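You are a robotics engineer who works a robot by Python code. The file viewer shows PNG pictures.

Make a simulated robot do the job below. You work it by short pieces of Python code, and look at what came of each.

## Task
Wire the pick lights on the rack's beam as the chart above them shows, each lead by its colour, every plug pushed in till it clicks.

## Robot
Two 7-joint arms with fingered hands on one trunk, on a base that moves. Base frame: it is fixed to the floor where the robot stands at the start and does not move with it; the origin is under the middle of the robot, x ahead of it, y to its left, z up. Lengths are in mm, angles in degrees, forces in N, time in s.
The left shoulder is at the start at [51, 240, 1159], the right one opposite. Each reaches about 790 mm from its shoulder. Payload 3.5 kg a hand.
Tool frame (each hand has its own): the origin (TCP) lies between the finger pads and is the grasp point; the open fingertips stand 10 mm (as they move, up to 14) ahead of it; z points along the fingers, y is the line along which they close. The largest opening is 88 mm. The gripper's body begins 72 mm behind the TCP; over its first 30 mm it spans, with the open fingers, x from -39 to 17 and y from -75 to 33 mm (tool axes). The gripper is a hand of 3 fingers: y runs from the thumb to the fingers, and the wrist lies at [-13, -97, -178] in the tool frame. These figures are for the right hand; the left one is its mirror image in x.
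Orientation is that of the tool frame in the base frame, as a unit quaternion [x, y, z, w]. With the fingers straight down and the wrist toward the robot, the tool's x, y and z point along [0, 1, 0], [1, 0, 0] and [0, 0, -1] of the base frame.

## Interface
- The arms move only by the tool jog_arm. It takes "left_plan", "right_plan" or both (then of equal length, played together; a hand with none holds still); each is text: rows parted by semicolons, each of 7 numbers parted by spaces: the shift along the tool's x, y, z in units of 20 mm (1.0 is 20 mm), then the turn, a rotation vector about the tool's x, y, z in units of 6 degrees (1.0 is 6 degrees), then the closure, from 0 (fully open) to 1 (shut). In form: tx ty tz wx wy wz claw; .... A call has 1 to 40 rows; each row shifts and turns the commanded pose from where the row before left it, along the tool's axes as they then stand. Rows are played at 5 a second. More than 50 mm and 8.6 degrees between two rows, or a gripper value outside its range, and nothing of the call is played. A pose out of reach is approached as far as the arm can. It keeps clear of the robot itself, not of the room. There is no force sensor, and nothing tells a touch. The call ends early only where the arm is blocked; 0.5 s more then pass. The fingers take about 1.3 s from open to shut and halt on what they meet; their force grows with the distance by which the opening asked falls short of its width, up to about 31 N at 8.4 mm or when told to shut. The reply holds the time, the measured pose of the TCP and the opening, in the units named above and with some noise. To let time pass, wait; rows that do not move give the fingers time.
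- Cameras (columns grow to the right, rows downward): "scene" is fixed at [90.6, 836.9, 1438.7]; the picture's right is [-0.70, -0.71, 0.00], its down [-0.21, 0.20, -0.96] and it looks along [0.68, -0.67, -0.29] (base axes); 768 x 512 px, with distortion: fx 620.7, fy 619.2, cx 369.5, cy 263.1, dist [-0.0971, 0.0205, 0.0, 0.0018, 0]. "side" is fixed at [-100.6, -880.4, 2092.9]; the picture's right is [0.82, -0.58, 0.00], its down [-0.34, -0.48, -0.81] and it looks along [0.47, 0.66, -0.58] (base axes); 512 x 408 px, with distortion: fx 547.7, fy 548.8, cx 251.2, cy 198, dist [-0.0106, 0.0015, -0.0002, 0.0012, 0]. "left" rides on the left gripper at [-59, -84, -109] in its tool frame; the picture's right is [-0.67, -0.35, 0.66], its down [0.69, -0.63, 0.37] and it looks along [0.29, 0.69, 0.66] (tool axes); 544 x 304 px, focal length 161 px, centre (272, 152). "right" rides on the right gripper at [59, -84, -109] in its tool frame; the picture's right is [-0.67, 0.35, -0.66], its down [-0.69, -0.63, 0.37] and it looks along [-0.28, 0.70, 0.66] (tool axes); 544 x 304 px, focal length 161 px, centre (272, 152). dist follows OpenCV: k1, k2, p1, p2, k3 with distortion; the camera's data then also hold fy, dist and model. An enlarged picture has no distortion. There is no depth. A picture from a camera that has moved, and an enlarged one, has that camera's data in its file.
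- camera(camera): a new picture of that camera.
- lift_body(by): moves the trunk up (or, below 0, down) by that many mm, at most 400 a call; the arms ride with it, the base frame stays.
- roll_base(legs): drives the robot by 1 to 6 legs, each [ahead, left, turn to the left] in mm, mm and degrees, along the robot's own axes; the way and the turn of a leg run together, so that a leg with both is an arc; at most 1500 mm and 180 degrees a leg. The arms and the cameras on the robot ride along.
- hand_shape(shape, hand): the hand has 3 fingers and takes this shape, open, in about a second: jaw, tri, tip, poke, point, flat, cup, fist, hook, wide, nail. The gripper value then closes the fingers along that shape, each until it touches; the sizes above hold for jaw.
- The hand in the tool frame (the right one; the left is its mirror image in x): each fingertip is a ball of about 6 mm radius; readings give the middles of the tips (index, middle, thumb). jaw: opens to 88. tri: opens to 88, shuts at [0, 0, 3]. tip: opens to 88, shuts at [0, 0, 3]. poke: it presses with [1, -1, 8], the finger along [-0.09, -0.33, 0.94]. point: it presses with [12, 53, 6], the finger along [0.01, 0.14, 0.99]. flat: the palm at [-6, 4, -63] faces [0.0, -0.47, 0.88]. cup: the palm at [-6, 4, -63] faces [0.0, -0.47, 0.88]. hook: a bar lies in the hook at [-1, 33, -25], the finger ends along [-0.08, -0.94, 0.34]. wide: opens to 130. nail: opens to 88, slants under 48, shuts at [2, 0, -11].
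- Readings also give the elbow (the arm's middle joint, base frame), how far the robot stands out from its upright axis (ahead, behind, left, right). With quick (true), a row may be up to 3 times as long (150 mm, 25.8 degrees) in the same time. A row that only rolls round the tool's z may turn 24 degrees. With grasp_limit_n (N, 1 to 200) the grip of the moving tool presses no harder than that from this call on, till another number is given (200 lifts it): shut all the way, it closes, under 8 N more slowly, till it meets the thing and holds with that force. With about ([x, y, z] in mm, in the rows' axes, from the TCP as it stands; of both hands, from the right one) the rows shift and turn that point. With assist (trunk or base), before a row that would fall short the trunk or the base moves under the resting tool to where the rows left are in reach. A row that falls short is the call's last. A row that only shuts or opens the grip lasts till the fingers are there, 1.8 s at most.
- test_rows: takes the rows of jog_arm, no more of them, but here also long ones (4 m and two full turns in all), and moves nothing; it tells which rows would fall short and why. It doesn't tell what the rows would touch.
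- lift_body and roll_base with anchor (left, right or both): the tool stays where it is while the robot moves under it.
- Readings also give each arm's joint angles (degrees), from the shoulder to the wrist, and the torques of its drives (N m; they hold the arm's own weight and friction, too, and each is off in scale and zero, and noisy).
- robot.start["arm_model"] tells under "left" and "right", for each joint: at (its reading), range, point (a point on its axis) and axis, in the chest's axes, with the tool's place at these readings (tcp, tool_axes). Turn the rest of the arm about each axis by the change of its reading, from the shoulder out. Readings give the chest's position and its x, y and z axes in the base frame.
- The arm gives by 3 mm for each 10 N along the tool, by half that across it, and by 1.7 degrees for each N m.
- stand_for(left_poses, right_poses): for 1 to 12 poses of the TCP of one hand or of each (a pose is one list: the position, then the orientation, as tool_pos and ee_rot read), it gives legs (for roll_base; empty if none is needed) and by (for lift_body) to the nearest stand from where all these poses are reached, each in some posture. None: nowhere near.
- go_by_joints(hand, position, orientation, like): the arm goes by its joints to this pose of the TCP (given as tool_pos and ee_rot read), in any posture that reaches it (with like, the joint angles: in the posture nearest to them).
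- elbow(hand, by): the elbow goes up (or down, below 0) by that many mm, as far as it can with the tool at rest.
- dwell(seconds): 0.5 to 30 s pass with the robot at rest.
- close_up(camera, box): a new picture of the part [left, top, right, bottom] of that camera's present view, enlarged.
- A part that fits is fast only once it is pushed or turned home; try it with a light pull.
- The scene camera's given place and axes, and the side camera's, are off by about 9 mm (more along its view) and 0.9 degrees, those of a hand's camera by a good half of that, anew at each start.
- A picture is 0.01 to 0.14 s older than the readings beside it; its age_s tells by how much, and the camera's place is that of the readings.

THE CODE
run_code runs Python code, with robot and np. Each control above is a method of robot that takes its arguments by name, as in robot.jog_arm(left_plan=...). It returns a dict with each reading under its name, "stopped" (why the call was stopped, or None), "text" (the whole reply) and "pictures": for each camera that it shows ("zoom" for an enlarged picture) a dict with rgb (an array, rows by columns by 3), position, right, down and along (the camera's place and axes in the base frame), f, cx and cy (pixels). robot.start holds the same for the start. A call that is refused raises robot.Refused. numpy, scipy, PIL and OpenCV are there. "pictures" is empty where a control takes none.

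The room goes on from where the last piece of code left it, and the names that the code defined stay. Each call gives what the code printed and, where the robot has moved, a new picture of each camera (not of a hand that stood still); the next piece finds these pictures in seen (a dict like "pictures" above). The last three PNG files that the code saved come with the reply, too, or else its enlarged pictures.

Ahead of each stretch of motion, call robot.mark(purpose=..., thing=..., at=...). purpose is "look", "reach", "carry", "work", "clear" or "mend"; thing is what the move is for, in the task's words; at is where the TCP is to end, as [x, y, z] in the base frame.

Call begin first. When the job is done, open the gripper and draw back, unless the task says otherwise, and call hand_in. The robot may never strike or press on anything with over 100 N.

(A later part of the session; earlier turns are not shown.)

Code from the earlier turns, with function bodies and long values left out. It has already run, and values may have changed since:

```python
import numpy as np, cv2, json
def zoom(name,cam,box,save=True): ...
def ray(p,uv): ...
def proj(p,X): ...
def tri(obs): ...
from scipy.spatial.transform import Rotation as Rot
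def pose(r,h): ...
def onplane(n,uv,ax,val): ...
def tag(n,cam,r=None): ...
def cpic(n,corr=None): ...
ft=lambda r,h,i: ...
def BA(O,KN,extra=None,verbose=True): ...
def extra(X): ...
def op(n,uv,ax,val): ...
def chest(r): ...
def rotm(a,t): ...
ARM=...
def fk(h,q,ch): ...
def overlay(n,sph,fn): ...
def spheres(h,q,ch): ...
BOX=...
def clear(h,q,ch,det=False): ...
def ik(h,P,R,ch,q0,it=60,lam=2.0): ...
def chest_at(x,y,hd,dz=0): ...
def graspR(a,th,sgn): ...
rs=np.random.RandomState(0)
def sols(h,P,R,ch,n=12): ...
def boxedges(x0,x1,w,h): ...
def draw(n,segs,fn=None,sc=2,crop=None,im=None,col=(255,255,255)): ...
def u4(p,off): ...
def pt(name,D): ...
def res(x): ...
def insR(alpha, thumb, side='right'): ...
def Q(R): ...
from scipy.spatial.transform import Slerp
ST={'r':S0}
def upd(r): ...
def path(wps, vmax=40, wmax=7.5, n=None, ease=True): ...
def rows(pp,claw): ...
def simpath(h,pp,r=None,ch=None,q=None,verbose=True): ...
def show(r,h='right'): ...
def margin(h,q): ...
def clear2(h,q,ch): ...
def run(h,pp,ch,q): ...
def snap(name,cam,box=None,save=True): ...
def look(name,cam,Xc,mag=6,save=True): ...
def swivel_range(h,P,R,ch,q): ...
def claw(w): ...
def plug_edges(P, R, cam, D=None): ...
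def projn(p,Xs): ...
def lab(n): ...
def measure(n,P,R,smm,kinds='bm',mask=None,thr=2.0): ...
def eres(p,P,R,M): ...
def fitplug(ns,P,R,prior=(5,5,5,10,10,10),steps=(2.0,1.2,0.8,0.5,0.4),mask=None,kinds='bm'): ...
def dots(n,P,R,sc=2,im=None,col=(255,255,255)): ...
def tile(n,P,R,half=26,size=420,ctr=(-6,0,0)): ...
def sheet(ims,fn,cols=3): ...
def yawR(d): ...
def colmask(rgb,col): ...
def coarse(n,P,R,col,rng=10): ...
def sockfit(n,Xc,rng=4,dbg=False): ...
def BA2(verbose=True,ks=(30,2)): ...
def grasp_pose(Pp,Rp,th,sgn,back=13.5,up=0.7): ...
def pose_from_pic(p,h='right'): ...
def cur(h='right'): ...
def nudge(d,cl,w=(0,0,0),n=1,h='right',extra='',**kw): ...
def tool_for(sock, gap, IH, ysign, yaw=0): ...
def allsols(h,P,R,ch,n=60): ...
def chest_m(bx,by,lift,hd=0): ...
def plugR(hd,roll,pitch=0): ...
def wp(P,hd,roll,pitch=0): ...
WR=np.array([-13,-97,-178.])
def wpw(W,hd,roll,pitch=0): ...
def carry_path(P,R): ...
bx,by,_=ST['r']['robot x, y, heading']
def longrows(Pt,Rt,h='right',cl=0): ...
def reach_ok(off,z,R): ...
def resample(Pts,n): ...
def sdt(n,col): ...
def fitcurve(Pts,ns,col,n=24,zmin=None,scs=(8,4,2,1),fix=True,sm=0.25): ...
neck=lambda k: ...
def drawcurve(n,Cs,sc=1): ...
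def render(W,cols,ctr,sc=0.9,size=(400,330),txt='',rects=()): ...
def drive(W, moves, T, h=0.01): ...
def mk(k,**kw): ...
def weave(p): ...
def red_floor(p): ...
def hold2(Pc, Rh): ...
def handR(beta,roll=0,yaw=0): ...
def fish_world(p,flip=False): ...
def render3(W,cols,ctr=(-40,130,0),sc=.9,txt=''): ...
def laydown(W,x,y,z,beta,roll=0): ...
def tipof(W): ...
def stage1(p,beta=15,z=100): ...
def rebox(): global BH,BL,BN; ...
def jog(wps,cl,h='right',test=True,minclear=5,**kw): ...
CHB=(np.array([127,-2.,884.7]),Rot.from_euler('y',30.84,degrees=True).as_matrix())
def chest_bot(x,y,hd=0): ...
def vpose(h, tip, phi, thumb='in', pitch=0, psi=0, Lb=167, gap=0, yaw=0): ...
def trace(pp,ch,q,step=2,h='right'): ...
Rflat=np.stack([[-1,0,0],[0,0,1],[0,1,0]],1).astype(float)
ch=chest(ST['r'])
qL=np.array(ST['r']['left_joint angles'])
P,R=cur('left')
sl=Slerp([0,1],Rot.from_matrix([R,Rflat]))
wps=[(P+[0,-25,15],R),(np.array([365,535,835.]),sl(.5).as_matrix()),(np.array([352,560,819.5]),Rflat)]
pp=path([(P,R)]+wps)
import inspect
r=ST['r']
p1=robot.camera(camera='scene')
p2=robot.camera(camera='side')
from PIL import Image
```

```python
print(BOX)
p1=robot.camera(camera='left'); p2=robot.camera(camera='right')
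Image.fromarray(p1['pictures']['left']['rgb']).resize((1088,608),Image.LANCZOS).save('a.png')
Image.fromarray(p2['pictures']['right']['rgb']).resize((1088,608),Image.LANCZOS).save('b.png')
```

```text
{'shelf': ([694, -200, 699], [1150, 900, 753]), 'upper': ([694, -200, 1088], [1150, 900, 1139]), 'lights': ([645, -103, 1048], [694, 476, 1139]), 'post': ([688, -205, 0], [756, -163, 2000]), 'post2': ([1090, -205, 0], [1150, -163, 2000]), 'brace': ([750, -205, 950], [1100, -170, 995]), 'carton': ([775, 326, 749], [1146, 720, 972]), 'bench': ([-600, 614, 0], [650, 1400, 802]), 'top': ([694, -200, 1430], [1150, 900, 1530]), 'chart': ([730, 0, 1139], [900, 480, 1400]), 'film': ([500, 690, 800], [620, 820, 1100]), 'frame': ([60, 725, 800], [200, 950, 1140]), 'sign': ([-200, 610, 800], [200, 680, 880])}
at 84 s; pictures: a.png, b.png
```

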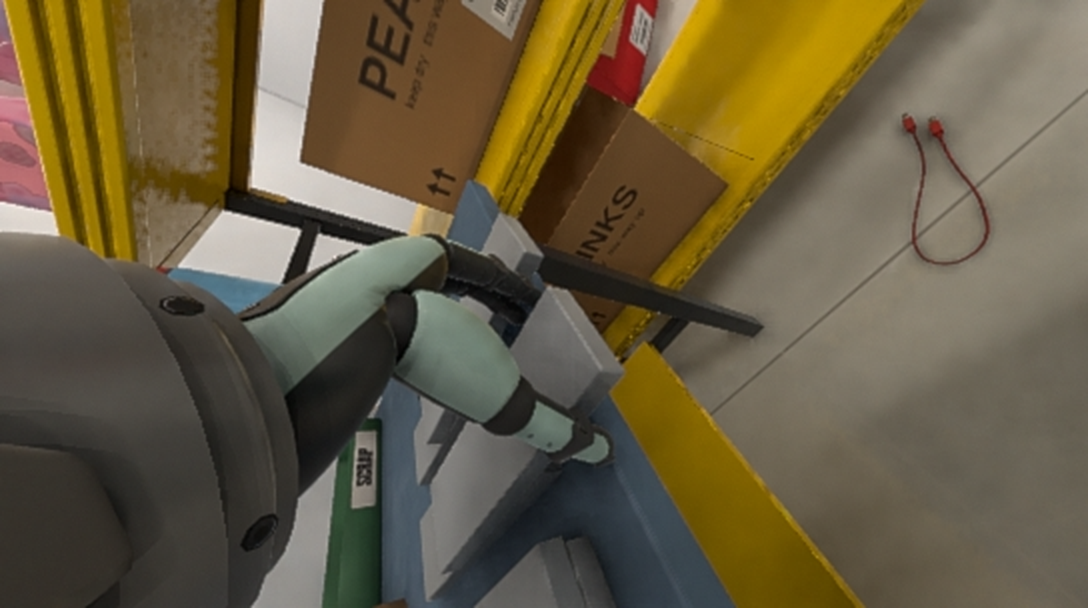

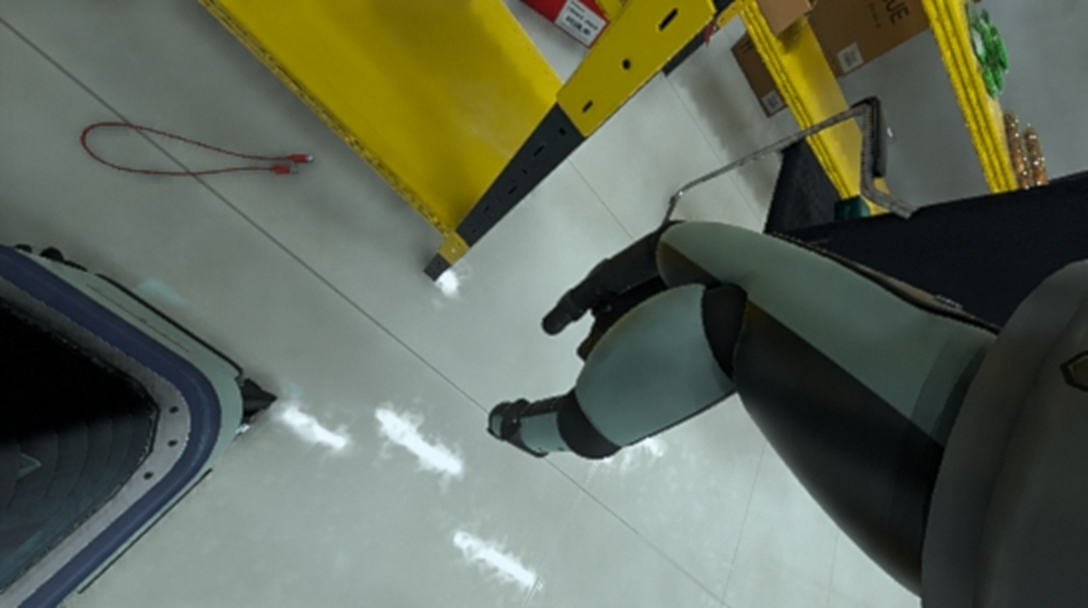

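```python
np.set_printoptions(precision=1,suppress=True,linewidth=200)
r=ST['r'];chn=chest(r)
def ch_move(ch,frm,to):
    G=yawR(to[2]-frm[2]);return np.array([to[0],to[1],0])+G@(ch[0]-np.array([frm[0],frm[1],0])),G@ch[1]
def basepose(r=None): return np.array((r or ST['r'])['robot x, y, heading'],float)
b0=basepose()
Rup=np.array([[1,0,0],[0,0,-1],[0,1,0]],float).T
print(np.linalg.det(Rup))
for to in [(150,130,60),(170,120,75),(130,130,45)]:
    ch=ch_move(chn,b0,to);print('base',to)
    for h,P in [('left',np.array([348,600,819.5])),('right',np.array([435,601,819.5]))]:
        for nm,R in [('down',Rflat),('up',Rup)]:
            S=allsols(h,P,R,ch,30)
            print(' ',h,nm)
            for q in S[:5]:print('     ',np.round(q),'el',fk(h,q,ch)[2][3],clear(h,q,ch,True),round(margin(h,q)))
```

```text
1.0
base (150, 130, 60)
  left down
      [  23.   -6.  -38.   69.  -96. -101.  138.] el [ 67.5 349.4 797.1] (53, 20, 'bench') 17
      [  18.  -13.  -27.   69. -113.  -93.  140.] el [ 80.4 314.  799.7] (53, 20, 'bench') 10
      [  29.    0.  -49.   69.  -79. -111.  138.] el [ 61.3 386.5 801.4] (53, 20, 'bench') 23
      [  15.  -19.  -18.   69. -127.  -87.  145.] el [ 95.8 287.7 807.2] (53, 20, 'bench') 4
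      [  24.   -5.  -40.   69.   23.  103. -107.] el [ 65.6 357.4 797.5] (53, 20, 'bench') 18
  left up
      [  24.  -18.  -30.   99.  -23. -108.  -91.] el [114.1 316.6 813.4] (50, 19, 'bench') 5
      [  34.   -4.  -41.   99.    3. -128.  -68.] el [ 93.6 394.6 814. ] (50, 19, 'bench') 19
      [  40.    2.  -47.  100.   18. -137.  -55.] el [ 88.5 432.8 824.9] (50, 19, 'bench') 25
      [  45.    7.  -53.  100.   34. -146.  -41.] el [ 87.1 467.8 841.4] (50, 19, 'bench') 18
      [  66.   19.  -74.  101.   74. -156.   -4.] el [104.5 552.1 924. ] (18, 5, 'sign') 8
  right down
      [  22.    3.  -23.   74. -162.  -53. -163.] el [432.8 145.1 793.5] (52, 20, 'bench') 2
      [  19.  -21.   10.   74.  148.  -65. -129.] el [328.8 176.  808.7] (52, 20, 'bench') 2
      [ 19.  -7.  -9.  74. -36.  55.   4.] el [383.6 152.2 793.6] (52, 20, 'bench') 16
      [ 23.   6. -27.  74.  -4.  54. -15.] el [445.6 145.2 795.3] (52, 20, 'bench') 29
      [ 27.  11. -35.  74.  11.  56. -25.] el [474.9 148.5 802.3] (52, 20, 'bench') 34
  right up
      [  28.    9.  -28.  110.   29.  -78. -147.] el [467.9 162.5 804.2] (49, 19, 'bench') 25
      [  37.   22.  -40.  111.   31.  -75. -129.] el [540.7 173.9 836.2] (49, 19, 'bench') 33
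      [  54.   37.  -61.  111.   31.  -70. -104.] el [613.3 208.4 912.3] (49, 19, 'bench') 33
      [ 72.  43. -82. 112.  28. -65. -83.] el [638.2 248.7 990.9] (3, 5, 'lights') 32
      [ 87.  43. -99. 112.  26. -62. -66.] el [ 633.2  282.3 1051.6] (-43, 5, 'lights') 32
base (170, 120, 75)
  left down
      [  29.  -15.  -41.   55. -103.  -96.  144.] el [ 85.6 315.2 816.4] (53, 20, 'bench') 8
      [  34.  -10.  -52.   56.  -85. -104.  143.] el [ 76.2 343.5 819.1] (53, 20, 'bench') 13
      [  44.   -4.  -69.   56.  -57. -120.  148.] el [ 73.  387.7 834.7] (53, 20, 'bench') 19
      [  59.   -2.  -93.   56.   -8. -149.  170.] el [ 91.6 436.8 874.1] (53, 20, 'bench') 2
      [ 27. -16. -37.  55.  15.  94. -92.] el [ 89.9 306.  816.7] (53, 20, 'bench') 7
  left up
      [  33.  -18.  -41.   88.  -13. -108.  -87.] el [106.  322.7 828.3] (50, 19, 'bench') 5
      [  41.  -10.  -48.   88.    3. -118.  -73.] el [ 90.4 369.1 834.6] (50, 19, 'bench') 13
      [  54.   -1.  -60.   89.   30. -131.  -51.] el [ 78.  436.9 866.8] (50, 19, 'bench') 22
      [  69.    6.  -75.   89.   54. -135.  -30.] el [ 82.3 492.8 924.4] (50, 19, 'bench') 29
      [ 133.  -12. -134.   88.   94.  -70.   -8.] el [ 226.   424.1 1170.2] (50, 19, 'bench') 11
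  right down
      [  11.    7.  -14.   86. -159.  -51. -169.] el [451.6 142.7 785.4] (52, 20, 'bench') 3
      [  12.  -21.   18.   86.  150.  -64. -128.] el [328.1 174.3 802.1] (52, 20, 'bench') 2
      [  18.   25.  -36.   87. -118.  -62.  170.] el [538.1 164.2 808.4] (52, 20, 'bench') 2
      [ 30.  36. -57.  87. -90. -80. 165.] el [591.1 206.5 845.3] (52, 20, 'bench') 7
      [  77.   34. -129.   87.   13. -162. -142.] el [574.9 381.3 976.9] (45, 5, 'lights') 2
  right up
      [  30.   39.  -39.  122.   28.  -80. -110.] el [608.2 211.4 859.6] (49, 19, 'bench') 22
      [ 43.  50. -55. 123.  28. -78. -92.] el [650.1 247.9 919.2] (48, 4, 'lights') 21
      [ 104.   48. -128.  123.   22.  -73.  -29.] el [ 604.4  389.8 1136.2] (-14, 5, 'lights') 19
      [ 13.  -2. -10. 121. 156.  83. -26.] el [410.4 167.3 786.1] (49, 19, 'bench') 8
      [ 12. -17.  -1. 121. 154.  82. -42.] el [340.8 174.3 798.1] (49, 19, 'bench') 6
base (130, 130, 45)
  left down
      [  17.    2.  -32.   80.  -90. -107.  135.] el [ 58.4 381.1 787.3] (53, 20, 'bench') 25
      [  14.   -5.  -23.   79. -105.  -98.  136.] el [ 67.  343.2 787.8] (53, 20, 'bench') 18
      [  22.    9.  -42.   80.  -74. -118.  136.] el [ 56.7 419.1 792.7] (53, 20, 'bench') 32
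      [  30.   16.  -56.   80.  -49. -137.  144.] el [ 65.4 469.6 809.3] (53, 20, 'bench') 27
      [  17.    1.  -31.   80.   21.  105. -111.] el [ 59.5 373.7 787. ] (53, 20, 'bench') 24
  left up
      [  20.  -11.  -23.  109.  -19. -116.  -86.] el [111.4 341.1 798.8] (50, 19, 'bench') 12
      [  31.    8.  -36.  109.   18. -145.  -52.] el [ 96.  443.1 806.6] (50, 19, 'bench') 19
      [  16.  -21.  -17.  108.  -33. -102.  -98.] el [126.3 293.8 810.7] (50, 19, 'bench') 2
      [  37.   16.  -44.  110.   44. -162.  -27.] el [ 96.8 492.  826.5] (50, 19, 'bench') 2
      [  82.   36.  -93.  111.   98. -151.   23.] el [ 175.   616.8 1017.4] (50, 19, 'bench') 13
  right down
      [  37.   -5.  -30.   53. -162.  -61. -155.] el [410.  156.5 822.9] (52, 20, 'bench') 2
      [  33.  -21.    2.   53.  156.  -68. -133.] el [346.  176.6 829.6] (52, 20, 'bench') 2
      [  45.    5.  -54.   53. -126.  -66. -169.] el [460.3 161.1 839.9] (52, 20, 'bench') 3
      [ 36.  -8. -24.  53. -23.  61.  -4.] el [397.8 158.1 821.7] (52, 20, 'bench') 15
      [ 33. -16.  -8.  53. -48.  65.   6.] el [363.3 168.  824.3] (52, 20, 'bench') 7
  right up
      [  55.   17.  -55.   95.   36.  -64. -130.] el [532.3 159.9 881.3] (49, 19, 'bench') 40
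      [  73.   26.  -77.   95.   34.  -55. -106.] el [582.3 189.  962.8] (49, 19, 'bench') 49
      [ 88.  27. -95.  95.  29. -48. -84.] el [ 589.1  221.1 1034.5] (3, 5, 'lights') 49
      [  99.   25. -107.   95.   24.  -45.  -67.] el [ 576.9  244.4 1080. ] (13, 5, 'lights') 40
      [ 108.   21. -118.   95.   19.  -42.  -51.] el [ 554.1  266.1 1117.9] (36, 5, 'lights') 29
at 84 s; pictures: none, as the robot has not moved
```

```python
chb=chest_bot(0,0,0)
def allsols2(h,P,R,ch,n=60,tol=20):
    out=[];rng=ARM[h]['rng']
    for i in range(n):
        q0=rs.uniform(rng[:,0]*0.9,rng[:,1]*0.9);q0[0]=rs.uniform(-10,90);q0[1]=rs.uniform(0,90);q0[2]=rs.uniform(-60,60);q0[3]=rs.uniform(40,130)
        q,ok=ik(h,P,R,ch,q0)
        if ok: out.append(q)
    out.sort(key=lambda q:(q[5]>0,q[1]));res=[]
    for q in out:
        if not any(np.abs(q-p).max()<tol for p in res):res.append(q)
    return res
for h in ['right','left']:
  for th,phi in [('in',27),('out',12)]:
    P,R=vpose(h,(370,0,5),phi,th,gap=28)
    print(h,th,P,R.T.round(2).tolist())
    for q in allsols2(h,P,R,chb,30)[:8]:print('    ',np.round(q),'el',fk(h,q,chb)[2][3],'wr',fk(h,q,chb)[2][5])
A=ARM['right'];print('axes in tool frame',(A['T'].T@A['ax'][6]).round(2).tolist())
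A=ARM['left'];print('axes in tool frame',(A['T'].T@A['ax'][6]).round(2).tolist())
```

```text
right in [370.  -96.5 153.7] [[1.0, 0.0, 0.0], [0.0, -0.89, -0.45], [0.0, 0.45, -0.89]]
     [ 33. -21.  26.  47. -33. -52. 121.] el [ 185.  -128.5  583. ] wr [357.3 -91.1 356.2]
     [ 31.  -9.  -5.  47. -10. -62. 138.] el [ 183.4 -176.3  568.4] wr [357.3 -91.  356.2]
     [ 34.   1. -29.  47.   8. -66. 152.] el [ 201.8 -214.4  563.9] wr [357.3 -91.  356.2]
     [ 42.  10. -56.  48.  28. -66. 168.] el [ 241.4 -245.1  569.2] wr [357.3 -91.  356.2]
     [ 31. -14.   8.  47. 129.  58. -80.] el [ 180.8 -155.1  573.7] wr [357.4 -91.  356.3]
     [ 32.  -4. -17.  47. 145.  64. -70.] el [ 190.9 -196.7  565.1] wr [357.4 -91.  356.2]
     [ 37.   6. -42.  47. 162.  66. -56.] el [ 219.7 -232.1  565.2] wr [357.4 -90.9 356.2]
     [  56.   15.  -91.   48. -162.   59.  -27.] el [ 301.1 -249.4  589.2] wr [357.4 -90.9 356.2]
right out [370.  -55.2 170. ] [[-1.0, 0.0, 0.0], [0.0, 0.98, 0.21], [0.0, 0.21, -0.98]]
     [  48.  -12.   65.   31.   35.  -74. -125.] el [ 252.5 -172.4  579.7] wr [ 382.6 -186.9  323.9]
     [  39.   -2.   11.   30.   75.  -64. -115.] el [ 234.9 -211.2  569.2] wr [ 382.6 -186.9  324. ]
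     [  40.    6.  -20.   31.  101.  -54. -115.] el [ 241.8 -237.9  569.3] wr [ 382.5 -186.8  324.1]
     [  57.   16. -100.   31. -162.  -37. -145.] el [ 304.2 -257.9  591. ] wr [ 382.6 -186.9  323.9]
     [ 52. -13.  81.  31. 162.  74.   9.] el [ 263.4 -165.9  584.4] wr [ 382.6 -187.   323.8]
     [  39.   -2.   10.   30. -138.   63.   30.] el [ 235.  -212.4  569.1] wr [ 382.6 -187.   323.9]
     [  65.   11. -139.   31.   49.   44.   -2.] el [ 326.8 -233.   602. ] wr [ 382.6 -187.   323.9]
     [  60.   15. -115.   31.   20.   38.    8.] el [ 314.8 -250.5  595.8] wr [ 382.6 -187.   323.9]
left in [370.   96.5 153.7] [[-1.0, 0.0, 0.0], [0.0, 0.89, -0.45], [0.0, -0.45, -0.89]]
     [ 31. -16.  12.  48. -23. -57. 128.] el [179.9 148.1 574.8] wr [357.3  90.9 356.2]
     [ 31.  -5. -13.  48.  -4. -63. 142.] el [186.3 188.5 565.4] wr [357.3  90.9 356.2]
     [ 36.   6. -39.  48.  16. -67. 158.] el [214.6 228.6 564.1] wr [357.2  90.9 356.2]
     [  62.   14. -105.   48.   57.  -53. -170.] el [323.7 239.2 599.9] wr [357.3  90.9 356.1]
     [ 30. -13.   4.  48. 131.  59. -80.] el [179.8 160.1 571.3] wr [357.3  91.1 356.3]
     [ 31.  -4. -16.  48. 144.  64. -71.] el [188.6 193.7 564.7] wr [357.3  91.  356.2]
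     [ 37.   7. -42.  48. 162.  67. -57.] el [218.7 231.8 564.6] wr [357.4  90.9 356.1]
     [  56.   15.  -91.   48. -162.   58.  -27.] el [301.4 249.4 589.1] wr [357.4  90.9 356.1]
left out [370.   55.2 170. ] [[1.0, 0.0, 0.0], [0.0, -0.98, 0.21], [0.0, -0.21, -0.98]]
     [  43.   -9.   46.   31.   49.  -72. -120.] el [241.7 181.9 574.2] wr [382.6 186.9 324. ]
     [  39.    0.    4.   31.   81.  -62. -115.] el [234.4 216.8 568.1] wr [382.7 186.9 323.9]
     [  40.    8.  -25.   31.  106.  -52. -115.] el [243.5 240.9 569.4] wr [382.6 186.9 323.9]
     [  43.   12.  -45.   31.  125.  -46. -119.] el [256.6 253.8 573.2] wr [382.7 186.9 323.9]
     [  57.   17. -100.   31. -162.  -37. -145.] el [304.4 257.7 591. ] wr [382.7 186.9 323.8]
     [ 52. -13.  81.  31. 162.  75.   9.] el [262.8 164.  583.9] wr [382.6 187.  323.8]
     [  41.   -5.   27.   31. -154.   68.   26.] el [235.7 196.9 570.5] wr [382.6 187.  323.8]
     [  39.    0.    3.   31. -132.   62.   32.] el [234.7 217.3 568.2] wr [382.6 187.  323.8]
axes in tool frame [0.0, 0.6, 0.8]
axes in tool frame [-0.0, -0.6, -0.8]
at 84 s; pictures: none, as the robot has not moved
```

```python
def chain(h,q,steps,verbose=True):
    # steps: list of (P,R,ch); interpolate pose and chest
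    for k in range(1,len(steps)):
        a,b=steps[k-1],steps[k];sl=Slerp([0,1],Rot.from_matrix([a[1],b[1]]));sc=Slerp([0,1],Rot.from_matrix([a[2][1],b[2][1]]))
        m=1e9;okk=True;w=(1e9,)
        for t in np.linspace(0,1,21)[1:]:
            ch=(a[2][0]+(b[2][0]-a[2][0])*t,sc(t).as_matrix())
            q,ok=ik(h,a[0]+(b[0]-a[0])*t,sl(t).as_matrix(),ch,q);okk&=ok;m=min(m,margin(h,q));w=min(w,clear(h,q,ch,True))
        if verbose:print('  ',k,okk,'q',np.round(q),'el',fk(h,q,ch)[2][3],'margin',round(m),w)
    return q
c0=chest_m(0,0,-69);cb=chest_bot(0,0,0)
cb=(cb[0],Rot.from_euler('y',30.8,degrees=True).as_matrix())
for fam,q0 in [('A',[34,1,-29,47,8,-66,152]),('B',[32,-4,-17,47,145,64,-70])]:
    print(fam,'lift')
    st=[(*vpose('right',(370,0,5),27,gap=28),cb),(*vpose('right',(440,0,90),27,pitch=25,gap=28),cb),(*vpose('right',(560,0,250),27,pitch=55,gap=28),cb),(*vpose('right',(650,0,500),27,pitch=75,gap=28),cb),(*vpose('right',(650,0,900),27,pitch=75,gap=28),chest_m(0,0,0)),(*vpose('right',(650,0,765),27,pitch=45,gap=28),chest_m(0,0,0))]
    chain('right',np.array(q0,float),st)
    print(fam,'to grasp')
    Rfw=np.array([[0,1,0],[0,0,1],[1,0,0]],float).T
    st=[(*vpose('right',(370,0,5),27,gap=28),cb),(*vpose('right',(400,-80,600),10,gap=28),c0),(np.array([450,-200,820.]),Rot.from_euler('y',45,degrees=True).as_matrix()@Rfw,c0),(np.array([480,-200,820.]),Rfw,c0),(np.array([480,-200,820.]),yawR(-30)@Rfw,c0),(np.array([480,-200,820.]),yawR(30)@Rfw,c0)]
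    chain('right',np.array(q0,float),st)
```

```text
A lift
   1 True q [ 17.   7. -36.  76. -19. -63. 170.] el [ 111.6 -256.1  567. ] margin 2 (252, 15, 'post')
   2 False q [ -0. -18.  -9.  88. -89. -22. 170.] el [  37.1 -143.9  607.8] margin 2 (264, 19, 'post')
   3 False q [ -4. -21. -18. 117. -72. -21. 147.] el [  25.4 -126.1  621.4] margin 2 (202, 19, 'post')
   4 True q [  0. -20. -17. 118. -33. -50. 121.] el [  40.8 -127.4  877.9] margin 2 (188, 19, 'lights')
   5 True q [ 21. -21.  -4. 105.  -9. -89. 123.] el [ 130.4 -121.9  891.2] margin 2 (138, 15, 'lights')
A to grasp
   1 False q [  22.  -21.   -7.  113.   10. -162.  148.] el [ 139.1 -119.7  810.7] margin 2 (205, 15, 'post')
   2 False q [  41.   66.  -77.  137.  -11. -101.  133.] el [ 214.6 -483.9  962.9] margin 2 (221, 15, 'lights')
   3 True q [  36.   49.  -78.  100.  -55. -116.  164.] el [ 211.2 -430.5  886.9] margin 8 (242, 19, 'post')
   4 True q [  31.   31.  -65.   93.  -46. -132.  149.] el [ 197.  -359.1  829.9] margin 9 (238, 19, 'post')
   5 False q [ 29.  56. -66.  95. -90. -90. 170.] el [ 180.8 -464.1  906.4] margin 2 (237, 20, 'post')
B lift
   1 True q [ 12.  -2. -24.  75. 123.  55. -52.] el [  86.  -216.8  573.5] margin 20 (252, 15, 'post')
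   2 True q [  6.  -0. -27.  88.  91.  46. -22.] el [  55.4 -227.2  582.7] margin 21 (264, 19, 'post')
   3 True q [  5.  -2. -28. 117.  93.  46. -41.] el [  50.  -218.6  585.4] margin 21 (202, 19, 'post')
   4 True q [  7.  -5. -25. 119. 115.  66. -74.] el [  70.  -200.3  859.5] margin 18 (188, 19, 'lights')
   5 True q [  22.  -10.  -12.  106.  121.   97. -103.] el [ 146.7 -171.5  879.5] margin 13 (138, 15, 'lights')
B to grasp
   1 False q [  22.  -21.   -6.  114.   46.  157. -170.] el [ 137.3 -120.5  810. ] margin 2 (200, 15, 'post')
   2 False q [  23.   60.  -56.  137.  111.   87. -114.] el [ 156.3 -479.5  915.1] margin 2 (215, 15, 'post')
   3 True q [ 21.  43. -57. 100.  46.  95. -81.] el [ 149.1 -420.1  850. ] margin 9 (242, 19, 'post')
   4 True q [  17.   21.  -44.   92.   36.  103. -108.] el [ 125.7 -321.5  795. ] margin 44 (238, 19, 'post')
   5 True q [ 32.  57. -70.  94.  38.  93. -47.] el [ 190.3 -463.8  911.5] margin 44 (236, 19, 'post')
at 84 s; pictures: none, as the robot has not moved
```

```python
def to_now(P,R,to,frm=None):
    # pose given in the world with the base at `to`; the same pose relative to the robot with the base at frm
    frm=basepose() if frm is None else frm
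    G=yawR(frm[2]-to[2]);return np.array([frm[0],frm[1],0])+G@(np.array(P,float)-np.array([to[0],to[1],0])),G@R
def leg(to,frm=None):
    frm=basepose() if frm is None else frm
    d=(yawR(-frm[2])@np.array([to[0]-frm[0],to[1]-frm[1],0]))[:2];dth=(to[2]-frm[2]+180)%360-180;t=np.radians(dth)
    if abs(t)>1e-4:
        V=np.array([[np.sin(t),-(1-np.cos(t))],[1-np.cos(t),np.sin(t)]])/t;d=np.linalg.solve(V,d)
    return [round(float(d[0]),1),round(float(d[1]),1),round(float(dth),1)]
TO=(150,130,60)
PL,RL=to_now((348,510,819.5),Rflat,TO);PR,RR=to_now((560,440,819.5),Rflat,TO)
print(PL,PR,leg(TO))
P0,R0=cur('left')
wps=[(P0+[0,-12,45],R0),(np.array([430,400,850.]),R0)]
pp=path([(P0,R0)]+wps)
qe=trace(pp,chn,np.array(r['left_joint angles']),2,'left')
print(robot.test_rows(left_plan=rows(pp,0))['text'][:600])
def jointsim(h,q0,q1,ch):
    for t in np.linspace(0,1,9):
        q=q0+(q1-q0)*t;print('   ',fk(h,q,ch)[0],clear(h,q,ch,True))
qL,ok=ik('left',PL,RL,chn,[20,10,-40,90,30,103,-107]);print(qL,ok);jointsim('left',qe,qL,chn)
qR,ok=ik('right',PR,RR,chn,[20,30,-45,94,20,80,-40]);print(qR,ok);jointsim('right',np.array(r['right_joint angles']),qR,chn)
```

```text
[524.4  57.3 819.5] [ 569.4 -161.4  819.5] [96.1, 54.0, 60.1]
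0 [349.  605.7 824.6] [-36.  41.  50. 125.  82. -75.   3.] el [-15.3 480.  948.7] (60, 19, 'bench') True
2 [349.  596.2 867.8] [-40.  45.  56. 129.  87. -78.   9.] el [-19.2 494.3 977. ] (96, 5, 'sign') True
4 [357.5 559.4 869. ] [-40.  46.  53. 136.  83. -80.  18.] el [-17.3 496.  977.5] (95, 5, 'sign') True
6 [384.7 495.5 864.4] [-37.  53.  43. 142.  73. -83.  39.] el [ 10.7 521.6 990.1] (86, 5, 'sign') False
7 [404.4 453.6 859. ] [-37.  66.  35. 142.  64. -83.  57.] el [  50.1  552.9 1026.7] (102, 5, 'sign') False
8 [421.4 417.9 853.3] [-35.  83.  26. 142.  58. -82.  77.] el [ 112.5  577.  1081.2] (93, 5, 'frame') False
9 [430. 400. 850.] [-41.  99.  27. 142.  52. -77.  93.] el [ 168.5  576.1 1142.3] (94, 5, 'frame') False
left hand would fall short: row 7, 8, 9 (row 7: joint 1, 4 at its end (1 is at the shoulder); short by 46.0 mm and 1.0 degrees; the last pose is in reach with the trunk moved by 50.0 mm; with assist the robot looks for a place from which the rows are in reach)
left fingertips at the last pose, as now bent (base frame): [[472.0, 395.0, 845.0], [472.0, 409.0, 849.0], [385.0, 400.0, 846.0]]
[  15.5   -8.8  -48.3   72.6   13.   110.1 -115.3] True
    [453.1 457.  849.2] (94, 5, 'frame')
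    [463.7 462.2 807.6] (91, 5, 'frame')
    [483.6 447.5 770.5] (84, 8, 'sign')
    [509.3 413.3 742.2] (46, 5, 'sign')
    [535.3 360.6 727.5] (67, 5, 'sign')
    [555.  292.7 730.3] (126, 5, 'sign')
    [561.7 215.6 750.4] (167, 19, 'shelf')
    [551.3 135.8 782.6] (180, 20, 'shelf')
    [524.4  57.3 819.5] (204, 20, 'shelf')
[ 15.6  47.5 -44.8  93.4  26.1  75.  -31. ] True
    [ 487.6 -250.   714.3] (146, 19, 'post')
    [ 507.7 -208.9  702.4] (124, 19, 'post')
    [ 530.6 -174.1  701.7] (108, 19, 'post')
    [ 553.  -147.5  710.8] (97, 19, 'post')
    [ 571.4 -130.3  727.8] (92, 19, 'post')
    [ 583.4 -123.   750.3] (94, 19, 'post')
    [ 587.2 -125.9  775.4] (105, 19, 'post')
    [ 582.3 -138.9  799.7] (122, 19, 'post')
    [ 569.4 -161.4  819.5] (145, 19, 'post')
at 84 s; pictures: scene, side
```

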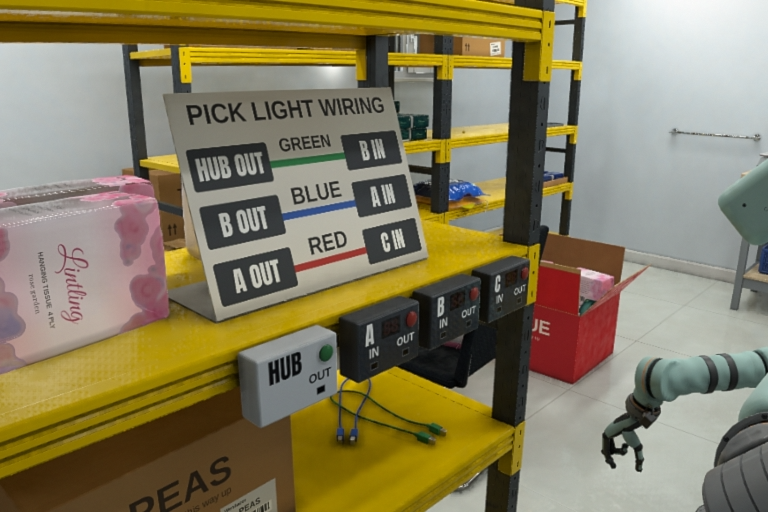

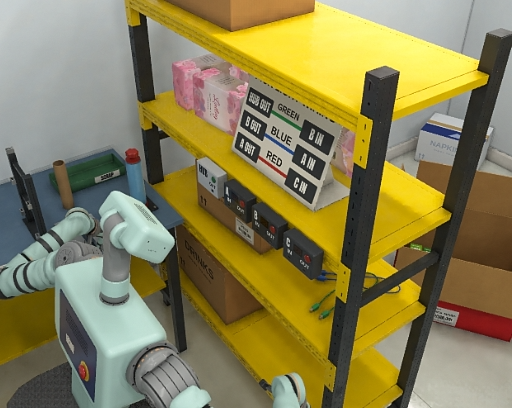

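```python
wps=[(P0+[0,-10,42],R0),(np.array([420,500,850.]),R0),(np.array([480,410,790.]),R0)]
pp=path([(P0,R0)]+wps)
qe=trace(pp,chn,np.array(r['left_joint angles']),2,'left')
t=robot.test_rows(left_plan=rows(pp,0))['text'];print(t[:400])
jointsim('left',qe,qL,chn)
if 'fall short' not in t:
    robot.mark(purpose='mend',thing='bar to fish the fallen red lead off the floor',at=[480,410,790])
    jog(wps,claw(55),'left')
```

```text
0 [349.  605.7 824.6] [-36.  41.  50. 125.  82. -75.   3.] el [-15.3 480.  948.7] (60, 19, 'bench') True
2 [349.  595.5 866.6] [-39.  45.  56. 129.  87. -78.   9.] el [-19.3 493.8 976.2] (96, 5, 'sign') True
4 [392.3 535.2 858.1] [-34.  51.  45. 137.  76. -82.  28.] el [ 15.3 515.4 970.5] (76, 5, 'sign') True
6 [440.7 470.  837.1] [-21.  58.  26. 141.  65. -90.  49.] el [ 81.2 539.3 958.1] (50, 5, 'sign') True
8 [473.9 419.7 799.1] [ -7.  57.   5. 139.  54. -95.  59.] el [135.2 533.2 925.4] (34, 5, 'sign') True
9 [480. 410. 790.] [ -4.  55.   1. 138.  52. -96.  60.] el [144.2 527.8 915.7] (35, 5, 'sign') True
every row is in reach
left fingertips at the last pose, as now bent (base frame): [[522.0, 405.0, 785.0], [522.0, 419.0, 789.0], [435.0, 410.0, 786.0]]
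    [480. 410. 790.] (35, 5, 'sign')
    [515.1 339.4 749.5] (56, 5, 'sign')
    [550.5 269.2 734.5] (89, 5, 'sign')
    [580.3 206.4 739.9] (118, 19, 'shelf')
    [598.6 155.2 759.3] (121, 19, 'shelf')
    [601.7 117.1 785.1] (135, 20, 'shelf')
    [588.3  91.2 808.5] (148, 20, 'shelf')
    [560.8  73.5 821.8] (172, 20, 'shelf')
    [524.4  57.3 819.5] (204, 20, 'shelf')
9 rows, worst (34, 5, 'sign', 8)
t 85.8 stopped None | left [476.9 409.6 790.7] open 54.3 q [-5.1, 54.3, 3.3, 139.3, 53.0, -97.8, 59.8] elbow [140.0, 522.1, 908.4] clear (35, 5, 'sign')
   err mm [-3.1 -0.4  0.7] deg [0. 0. 0.]
at 86 s; pictures: scene, left, side
```

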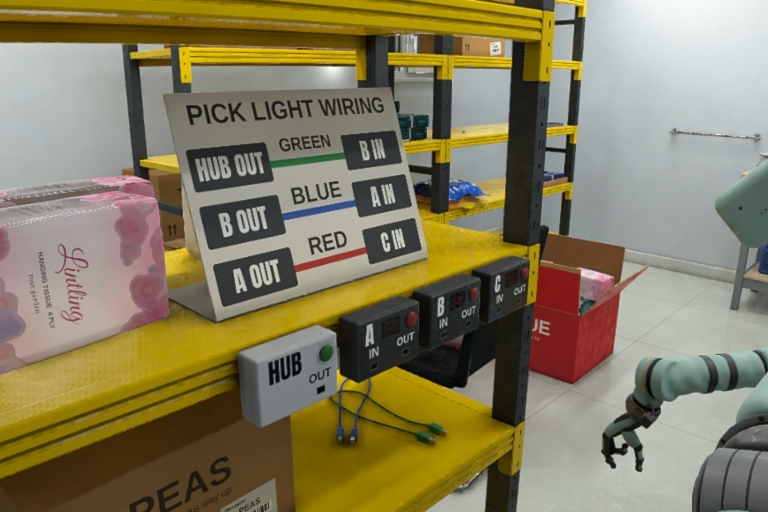

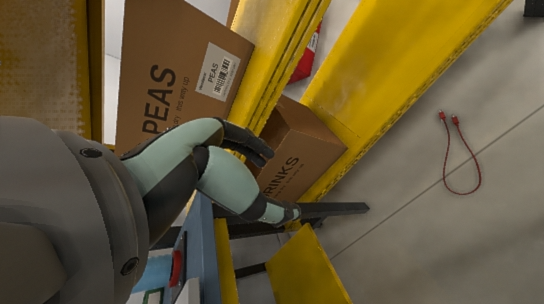

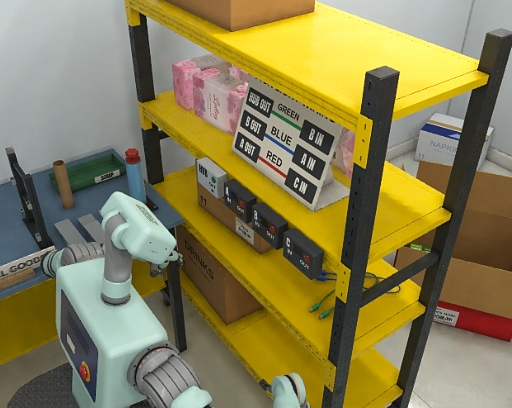

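```python
snap('L_a','left',save=False);look('L_a_z','left',np.array([600,240,5.]),3,save=False)
PR2=PR+[-25,-30,0]
chn=chest(ST['r'])
qR,ok=ik('right',PR2,RR,chn,qR)
robot.mark(purpose='mend',thing='bar to fish the fallen red lead off the floor',at=PR2.round().tolist())
r=robot.hand_shape(shape='jaw',hand='right');show(r,'right')
r=robot.go_by_joints(hand='right',position=PR2.tolist(),orientation=Q(RR),like=qR.round().tolist());show(r,'right')
robot.mark(purpose='mend',thing='bar to fish the fallen red lead off the floor',at=PL.round().tolist())
r=robot.go_by_joints(hand='left',position=PL.tolist(),orientation=Q(RL),like=qL.round().tolist());show(r,'left')
```

```text
t 86.7 stopped None | right [ 487.5 -251.9  711.2] open 81.0 q [21.0, 64.7, -30.9, 123.1, 69.7, -89.6, 77.0] elbow [250.5, -464.2, 943.1] clear (146, 19, 'post')
Traceback (most recent call last):
  File "code82", line 7, in <module>
    r=robot.go_by_joints(hand='right',position=PR2.tolist(),orientation=Q(RR),like=qR.round().tolist());show(r,'right')
Refused: it found no way there; nothing moved
at 87 s; pictures: scene, right, side, 256_zoom.png
```

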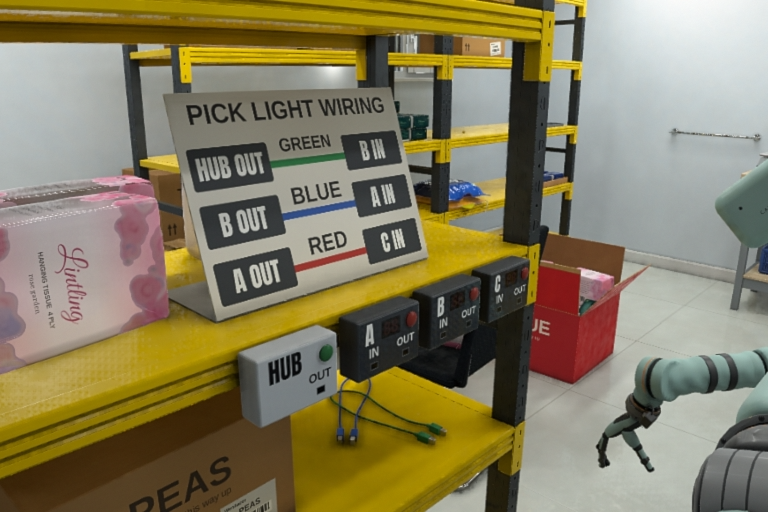

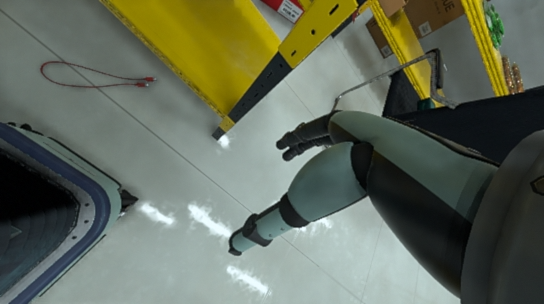

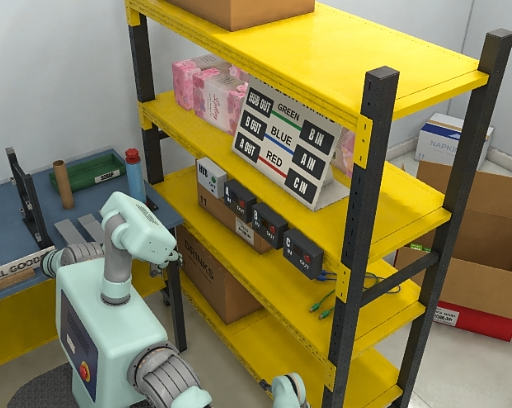

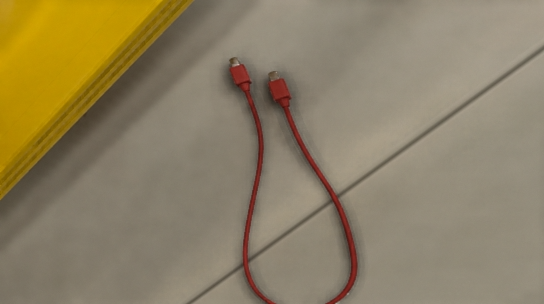

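```python
print(qR,Q(RR),PR2)
Pc,Rc=pose(ST['r'],'right')
for P_,R_ in [(PR2,RR),(PR,RR),(PR,yawR(-30)@RR),(PR+[0,-100,0],RR)]:
    print(robot.test_rows(right_plan=rows([(Pc,Rc),(P_,R_)],0))['text'][:500]);print()
print(robot.start.keys())
print({k:v for k,v in robot.start['arm_model']['right'].items()} if isinstance(robot.start['arm_model']['right'],dict) else robot.start['arm_model']['right'])
```

```text
[ 10.8  52.5 -43.2  96.8  24.6  78.9 -30.8] [0.35408765166487016, 0.6120636690234583, 0.6120636690234583, 0.35408765166487016] [ 544.4 -191.4  819.5]
every row is in reach
right fingertips at the last pose, as now bent (base frame): [[545.0, -186.0, 869.0], [553.0, -197.0, 868.0], [546.0, -190.0, 770.0]]

every row is in reach
right fingertips at the last pose, as now bent (base frame): [[570.0, -156.0, 869.0], [578.0, -167.0, 868.0], [571.0, -160.0, 770.0]]

every row is in reach
right fingertips at the last pose, as now bent (base frame): [[572.0, -156.0, 869.0], [574.0, -170.0, 868.0], [572.0, -161.0, 770.0]]

every row is in reach
right fingertips at the last pose, as now bent (base frame): [[570.0, -256.0, 869.0], [579.0, -267.0, 868.0], [572.0, -260.0, 770.0]]

dict_keys(['stopped', 'text', 'time', 'left_tool_pos', 'left_ee_rot', 'left_opening', 'left_shape', 'left_fingertips', 'left_joint angles', 'left_joint torques', 'left_elbow', 'right_tool_pos', 'right_ee_rot', 'right_opening', 'right_shape', 'right_fingertips', 'right_joint angles', 'right_joint torques', 'right_elbow', 'trunk travel left (down, up)', 'robot x, y, heading', 'stands out', 'chest position', 'chest axes', 'pictures', 'arm_model'])
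{'at': [33.02, 59.85, -30.01, 118.14, 64.06, -89.88, 77.28], 'range': [[-66.0, 170.0], [-23.0, 147.0], [-147.0, 147.0], [2.0, 144.0], [-164.0, 164.0], [-164.0, 164.0], [-172.0, 172.0]], 'point': [[37.3, -172.0, 1.1], [48.1, -238.5, 4.3], [84.4, -313.5, -30.7], [195.3, -476.7, -110.3], [274.1, -423.6, -96.6], [393.3, -277.8, -48.7], [431.8, -277.8, -88.1]], 'axis': [[-0.0008, -0.9551, 0.2963], [-0.8373, -0.1614, -0.5223], [0.4015, -0.83, -0.3872], [0.0975, -0.3816, 0.9192], [0.6136, 0.7502, 0.2463], [0.954, -0.1898, 0.2321], [0.6983, -0.0006, -0.7158]], 'slides': [False, False, False, False, False, False, False], 'tcp': [512.0, -265.3, -212.8], 'tool_axes': [[-0.0005, 1.0, -0.0014], [0.9919, 0.0007, 0.1269], [0.1269, -0.0013, -0.9919]]}
at 87 s; pictures: scene, side
```

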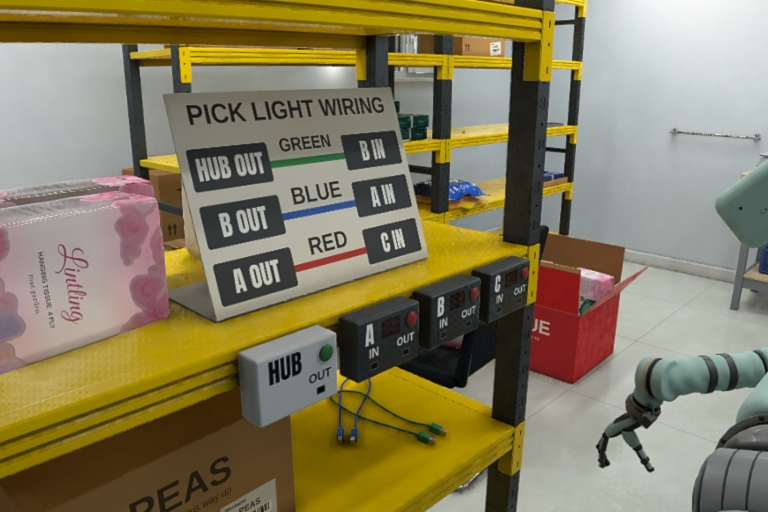

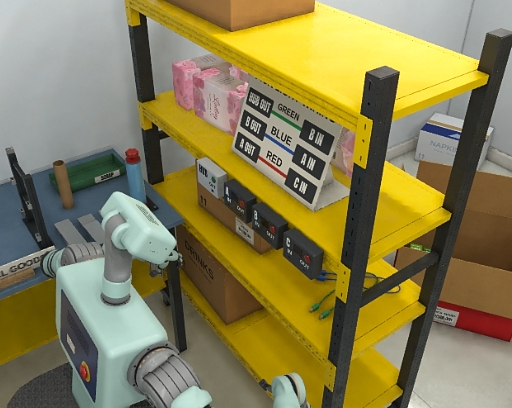

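```python
def swivel(h,P,R,ch,q0,steps=40,d=4):
    # walk along the null space both ways
    out=[];q0,ok=ik(h,P,R,ch,q0)
    if not ok:return out
    for sg in (1,-1):
        q=q0.copy();prev=None
        for i in range(steps):
            p,rr,pts,axs=fk(h,q,ch);J=np.vstack([np.cross(axs,p-pts).T,200*axs.T]);n=np.linalg.svd(J)[2][-1]
            if prev is None: n=n*np.sign(n[1]+1e-9)*sg
            elif n@prev<0:n=-n
            prev=n;q2,ok=ik(h,P,R,ch,q+n*d)
            if not ok or np.abs(q2-q).max()<0.5:break
            q=q2;out.append(q)
    out.append(q0);return out
def best(h,P,R,ch,fam,n=12):
    S=[]
    for q in allsols2(h,P,R,ch,n):
        if (q[5]<0)==(fam=='A'):S+=swivel(h,P,R,ch,q,15,6)
    S=[q for q in S if (q[5]<0)==(fam=='A') and q[1]>-5 and q[0]<80]
    if not S:return None
    return max(S,key=lambda q:margin(h,q))
for tip,pt,ch in [((370,0,5),0,cb),((440,0,60),15,cb),((500,0,130),30,cb),((560,0,220),45,cb),((620,0,350),60,cb),((680,0,500),70,cb),((680,0,700),70,c0),((700,0,900),70,chest_m(0,0,0)),((680,0,765),45,chest_m(0,0,0))]:
    P,R=vpose('right',tip,27,pitch=pt,gap=28);print(tip,pt)
    for fam in 'AB':
        q=best('right',P,R,ch,fam)
        print('    ',fam,None if q is None else (np.round(q),round(margin('right',q))))
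```

```text
(370, 0, 5) 0
     A (array([ 33.,  -1., -23.,  47.,   4., -65., 149.]), 22)
     B (array([  68.,   11., -122.,   48., -137.,   46.,   -8.]), 25)
(440, 0, 60) 15
     A (array([  68.,   21., -112.,   69.,   41.,  -66., -139.]), 33)
     B (array([ 24.,   4., -29.,  68., 138.,  66., -58.]), 26)
(500, 0, 130) 30
     A (array([  62.,   27., -102.,   82.,   26.,  -86., -129.]), 43)
     B (array([ 23.,  13., -42.,  81., 129.,  70., -42.]), 35)
(560, 0, 220) 45
     A (array([  9.,  -3., -23.,  90., -44., -49., 159.]), 13)
     B (array([ 29.,  23., -56.,  91., 117.,  82., -28.]), 46)
(620, 0, 350) 60
     A (array([  50.,   36.,  -80.,  105.,    1., -111., -132.]), 39)
     B (array([ 20.,  19., -44., 104., 102.,  76., -35.]), 40)
(680, 0, 500) 70
     A (array([  48.,   38.,  -65.,  121.,   -4., -114., -148.]), 23)
     B (array([ 15.,   4., -29., 119., 105.,  63., -56.]), 25)
(680, 0, 700) 70
     A (array([  56.,   37.,  -84.,  105.,   13., -109., -131.]), 39)
     B (array([ 23.,  19., -43., 104., 113.,  80., -43.]), 40)
(700, 0, 900) 70
     A (array([  62.,   42.,  -73.,  114.,   30., -113., -141.]), 30)
     B (array([ 27.,  12., -30., 112., 122.,  89., -71.]), 32)
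(680, 0, 765) 45
     A (array([  30.,   -0.,  -17.,   99.,   10., -100.,  148.]), 23)
     B (array([ 34.,  10., -26.,  99., 134., 105., -85.]), 30)
at 87 s; pictures: none, as the robot has not moved
```

```python
chn=chest(ST['r']);q0=np.array(ST['r']['right_joint angles'])
cands=[]
for P_,R_ in [(np.array([540,-200,790.]),RR),(np.array([540,-220,740.]),Rot.from_rotvec(yawR(30)@[0,25,0],degrees=True).as_matrix()@RR),(np.array([530,-250,700.]),Rot.from_rotvec(yawR(30)@[0,45,0],degrees=True).as_matrix()@RR)]:
    S=swivel('right',P_,R_,chn,qR,12,6);S=[q for q in S if q[5]>0]
    for tgt in (55,35,15):
        q=min(S,key=lambda q:abs(q[1]-tgt));cands.append((P_,R_,q))
for P_,R_,q in cands:
    w=min(clear('right',q0+(q-q0)*t,chn) for t in np.linspace(0,1,11));zs=min(fk('right',q0+(q-q0)*t,chn)[0][2] for t in np.linspace(0,1,11))
    print(P_,np.round(q),round(w),round(zs))
for P_,R_,q in cands:
    try:
        robot.mark(purpose='mend',thing='bar to fish the fallen red lead off the floor',at=P_.tolist())
        r=robot.go_by_joints(hand='right',position=P_.tolist(),orientation=Q(R_),like=[float(v) for v in q.round(1)]);show(r,'right');break
    except robot.Refused as e: print('refused',P_,np.round(q),e)
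```

```text
[ 540. -200.  790.] [ 17.  54. -56.  90.  25.  92. -38.] 103 693
[ 540. -200.  790.] [  1.  36. -22.  89.   0.  73.  -9.] 74 702
[ 540. -200.  790.] [ -2.  24.  -9.  89. -18.  70.   6.] 57 709
[ 540. -220.  740.] [  2.  55. -35.  98.  30.  50. -15.] 113 688
[ 540. -220.  740.] [ -5.  40. -16.  98.  -0.  41.  11.] 89 699
[ 540. -220.  740.] [ -5.  40. -16.  98.  -0.  41.  11.] 89 699
[ 530. -250.  700.] [ -4.  56. -24. 102.  23.  22.   8.] 119 682
[ 530. -250.  700.] [ -5.  53. -21. 102.  14.  21.  15.] 115 685
[ 530. -250.  700.] [ -5.  53. -21. 102.  14.  21.  15.] 115 685
refused [ 540. -200.  790.] [ 17.  54. -56.  90.  25.  92. -38.] it found no way there; nothing moved
refused [ 540. -200.  790.] [  1.  36. -22.  89.   0.  73.  -9.] it found no way there; nothing moved
refused [ 540. -200.  790.] [ -2.  24.  -9.  89. -18.  70.   6.] it found no way there; nothing moved
t 89.3 stopped None | right [ 538.7 -219.2  740. ] open 81.2 q [1.0, 53.5, -33.2, 98.4, 28.2, 49.0, -13.9] elbow [152.9, -437.3, 890.3] clear (169, 19, 'post')
at 89 s; pictures: scene, right, side
```

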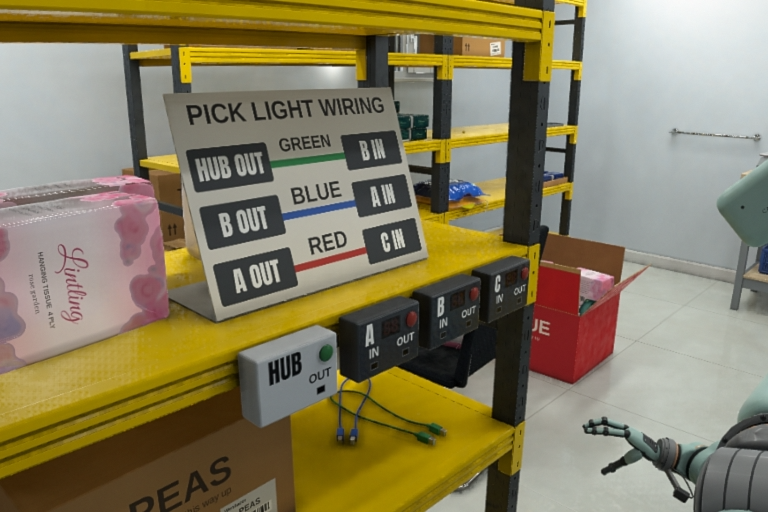

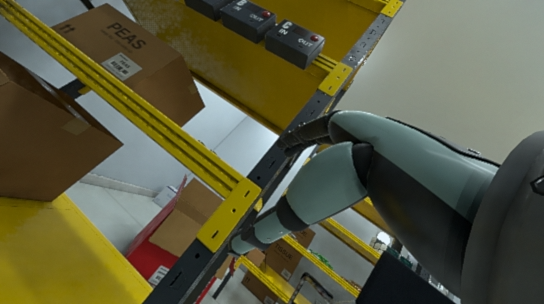

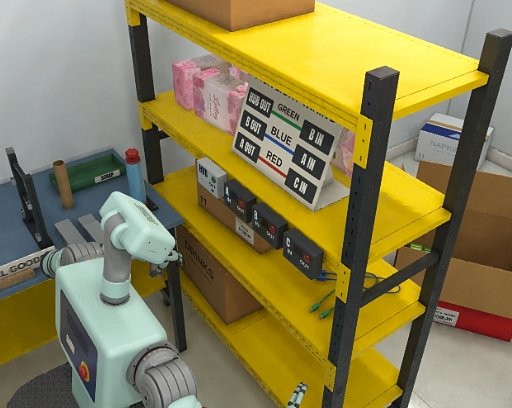

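```python
chn=chest(ST['r']);q0=np.array(ST['r']['left_joint angles'])
cands=[]
for P_,pt in [(np.array([530,90,790.]),10),(np.array([530,100,750.]),25),(np.array([540,130,710.]),35),(np.array([540,200,690.]),45)]:
    R_=Rot.from_rotvec(yawR(30)@[0,pt,0],degrees=True).as_matrix()@RL
    S=swivel('left',P_,R_,chn,[15,20,-45,85,40,90,-80],12,6);S=[q for q in S if q[5]>0]
    for tgt in (30,12):
        q=min(S,key=lambda q:abs(q[1]-tgt))
        w=min(clear('left',q0+(q-q0)*t,chn) for t in np.linspace(0,1,11));zs=min(fk('left',q0+(q-q0)*t,chn)[0][2] for t in np.linspace(0,1,11))
        print(P_,np.round(q),round(w),round(zs))
        if w>20:cands.append((P_,R_,q))
done=False
for P_,R_,q in cands:
    try:
        robot.mark(purpose='mend',thing='bar to fish the fallen red lead off the floor',at=P_.tolist())
        r=robot.go_by_joints(hand='left',position=P_.tolist(),orientation=Q(R_),like=[float(v) for v in q.round(1)]);show(r,'left');done=True;break
    except robot.Refused as e: print('refused',P_,np.round(q),e)
```

```text
[530.  90. 790.] [  33.    7.  -73.   81.   30.  143. -145.] 35 762
[530.  90. 790.] [  33.    7.  -73.   81.   30.  143. -145.] 35 762
[530. 100. 750.] [  31.    9.  -72.   86.   45.  140. -140.] 35 750
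[530. 100. 750.] [  31.    9.  -72.   86.   45.  140. -140.] 35 750
[540. 130. 710.] [  31.   14.  -72.   88.   61.  136. -132.] 35 710
[540. 130. 710.] [  27.   12.  -66.   88.   61.  127. -128.] 35 710
[540. 200. 690.] [  29.   27.  -69.  101.   78.  129. -125.] 35 690
[540. 200. 690.] [   7.   12.  -43.  100.   76.   91. -117.] 35 690
refused [530.  90. 790.] [  33.    7.  -73.   81.   30.  143. -145.] it found no way there; nothing moved
refused [530.  90. 790.] [  33.    7.  -73.   81.   30.  143. -145.] it found no way there; nothing moved
t 94.5 stopped None | left [530.2  99.5 749.8] open 54.5 q [27.6, 8.0, -68.8, 86.9, 45.6, 133.8, -137.2] elbow [266.7, 282.3, 793.6] clear (188, 19, 'shelf')
at 95 s; pictures: scene, left, side
```

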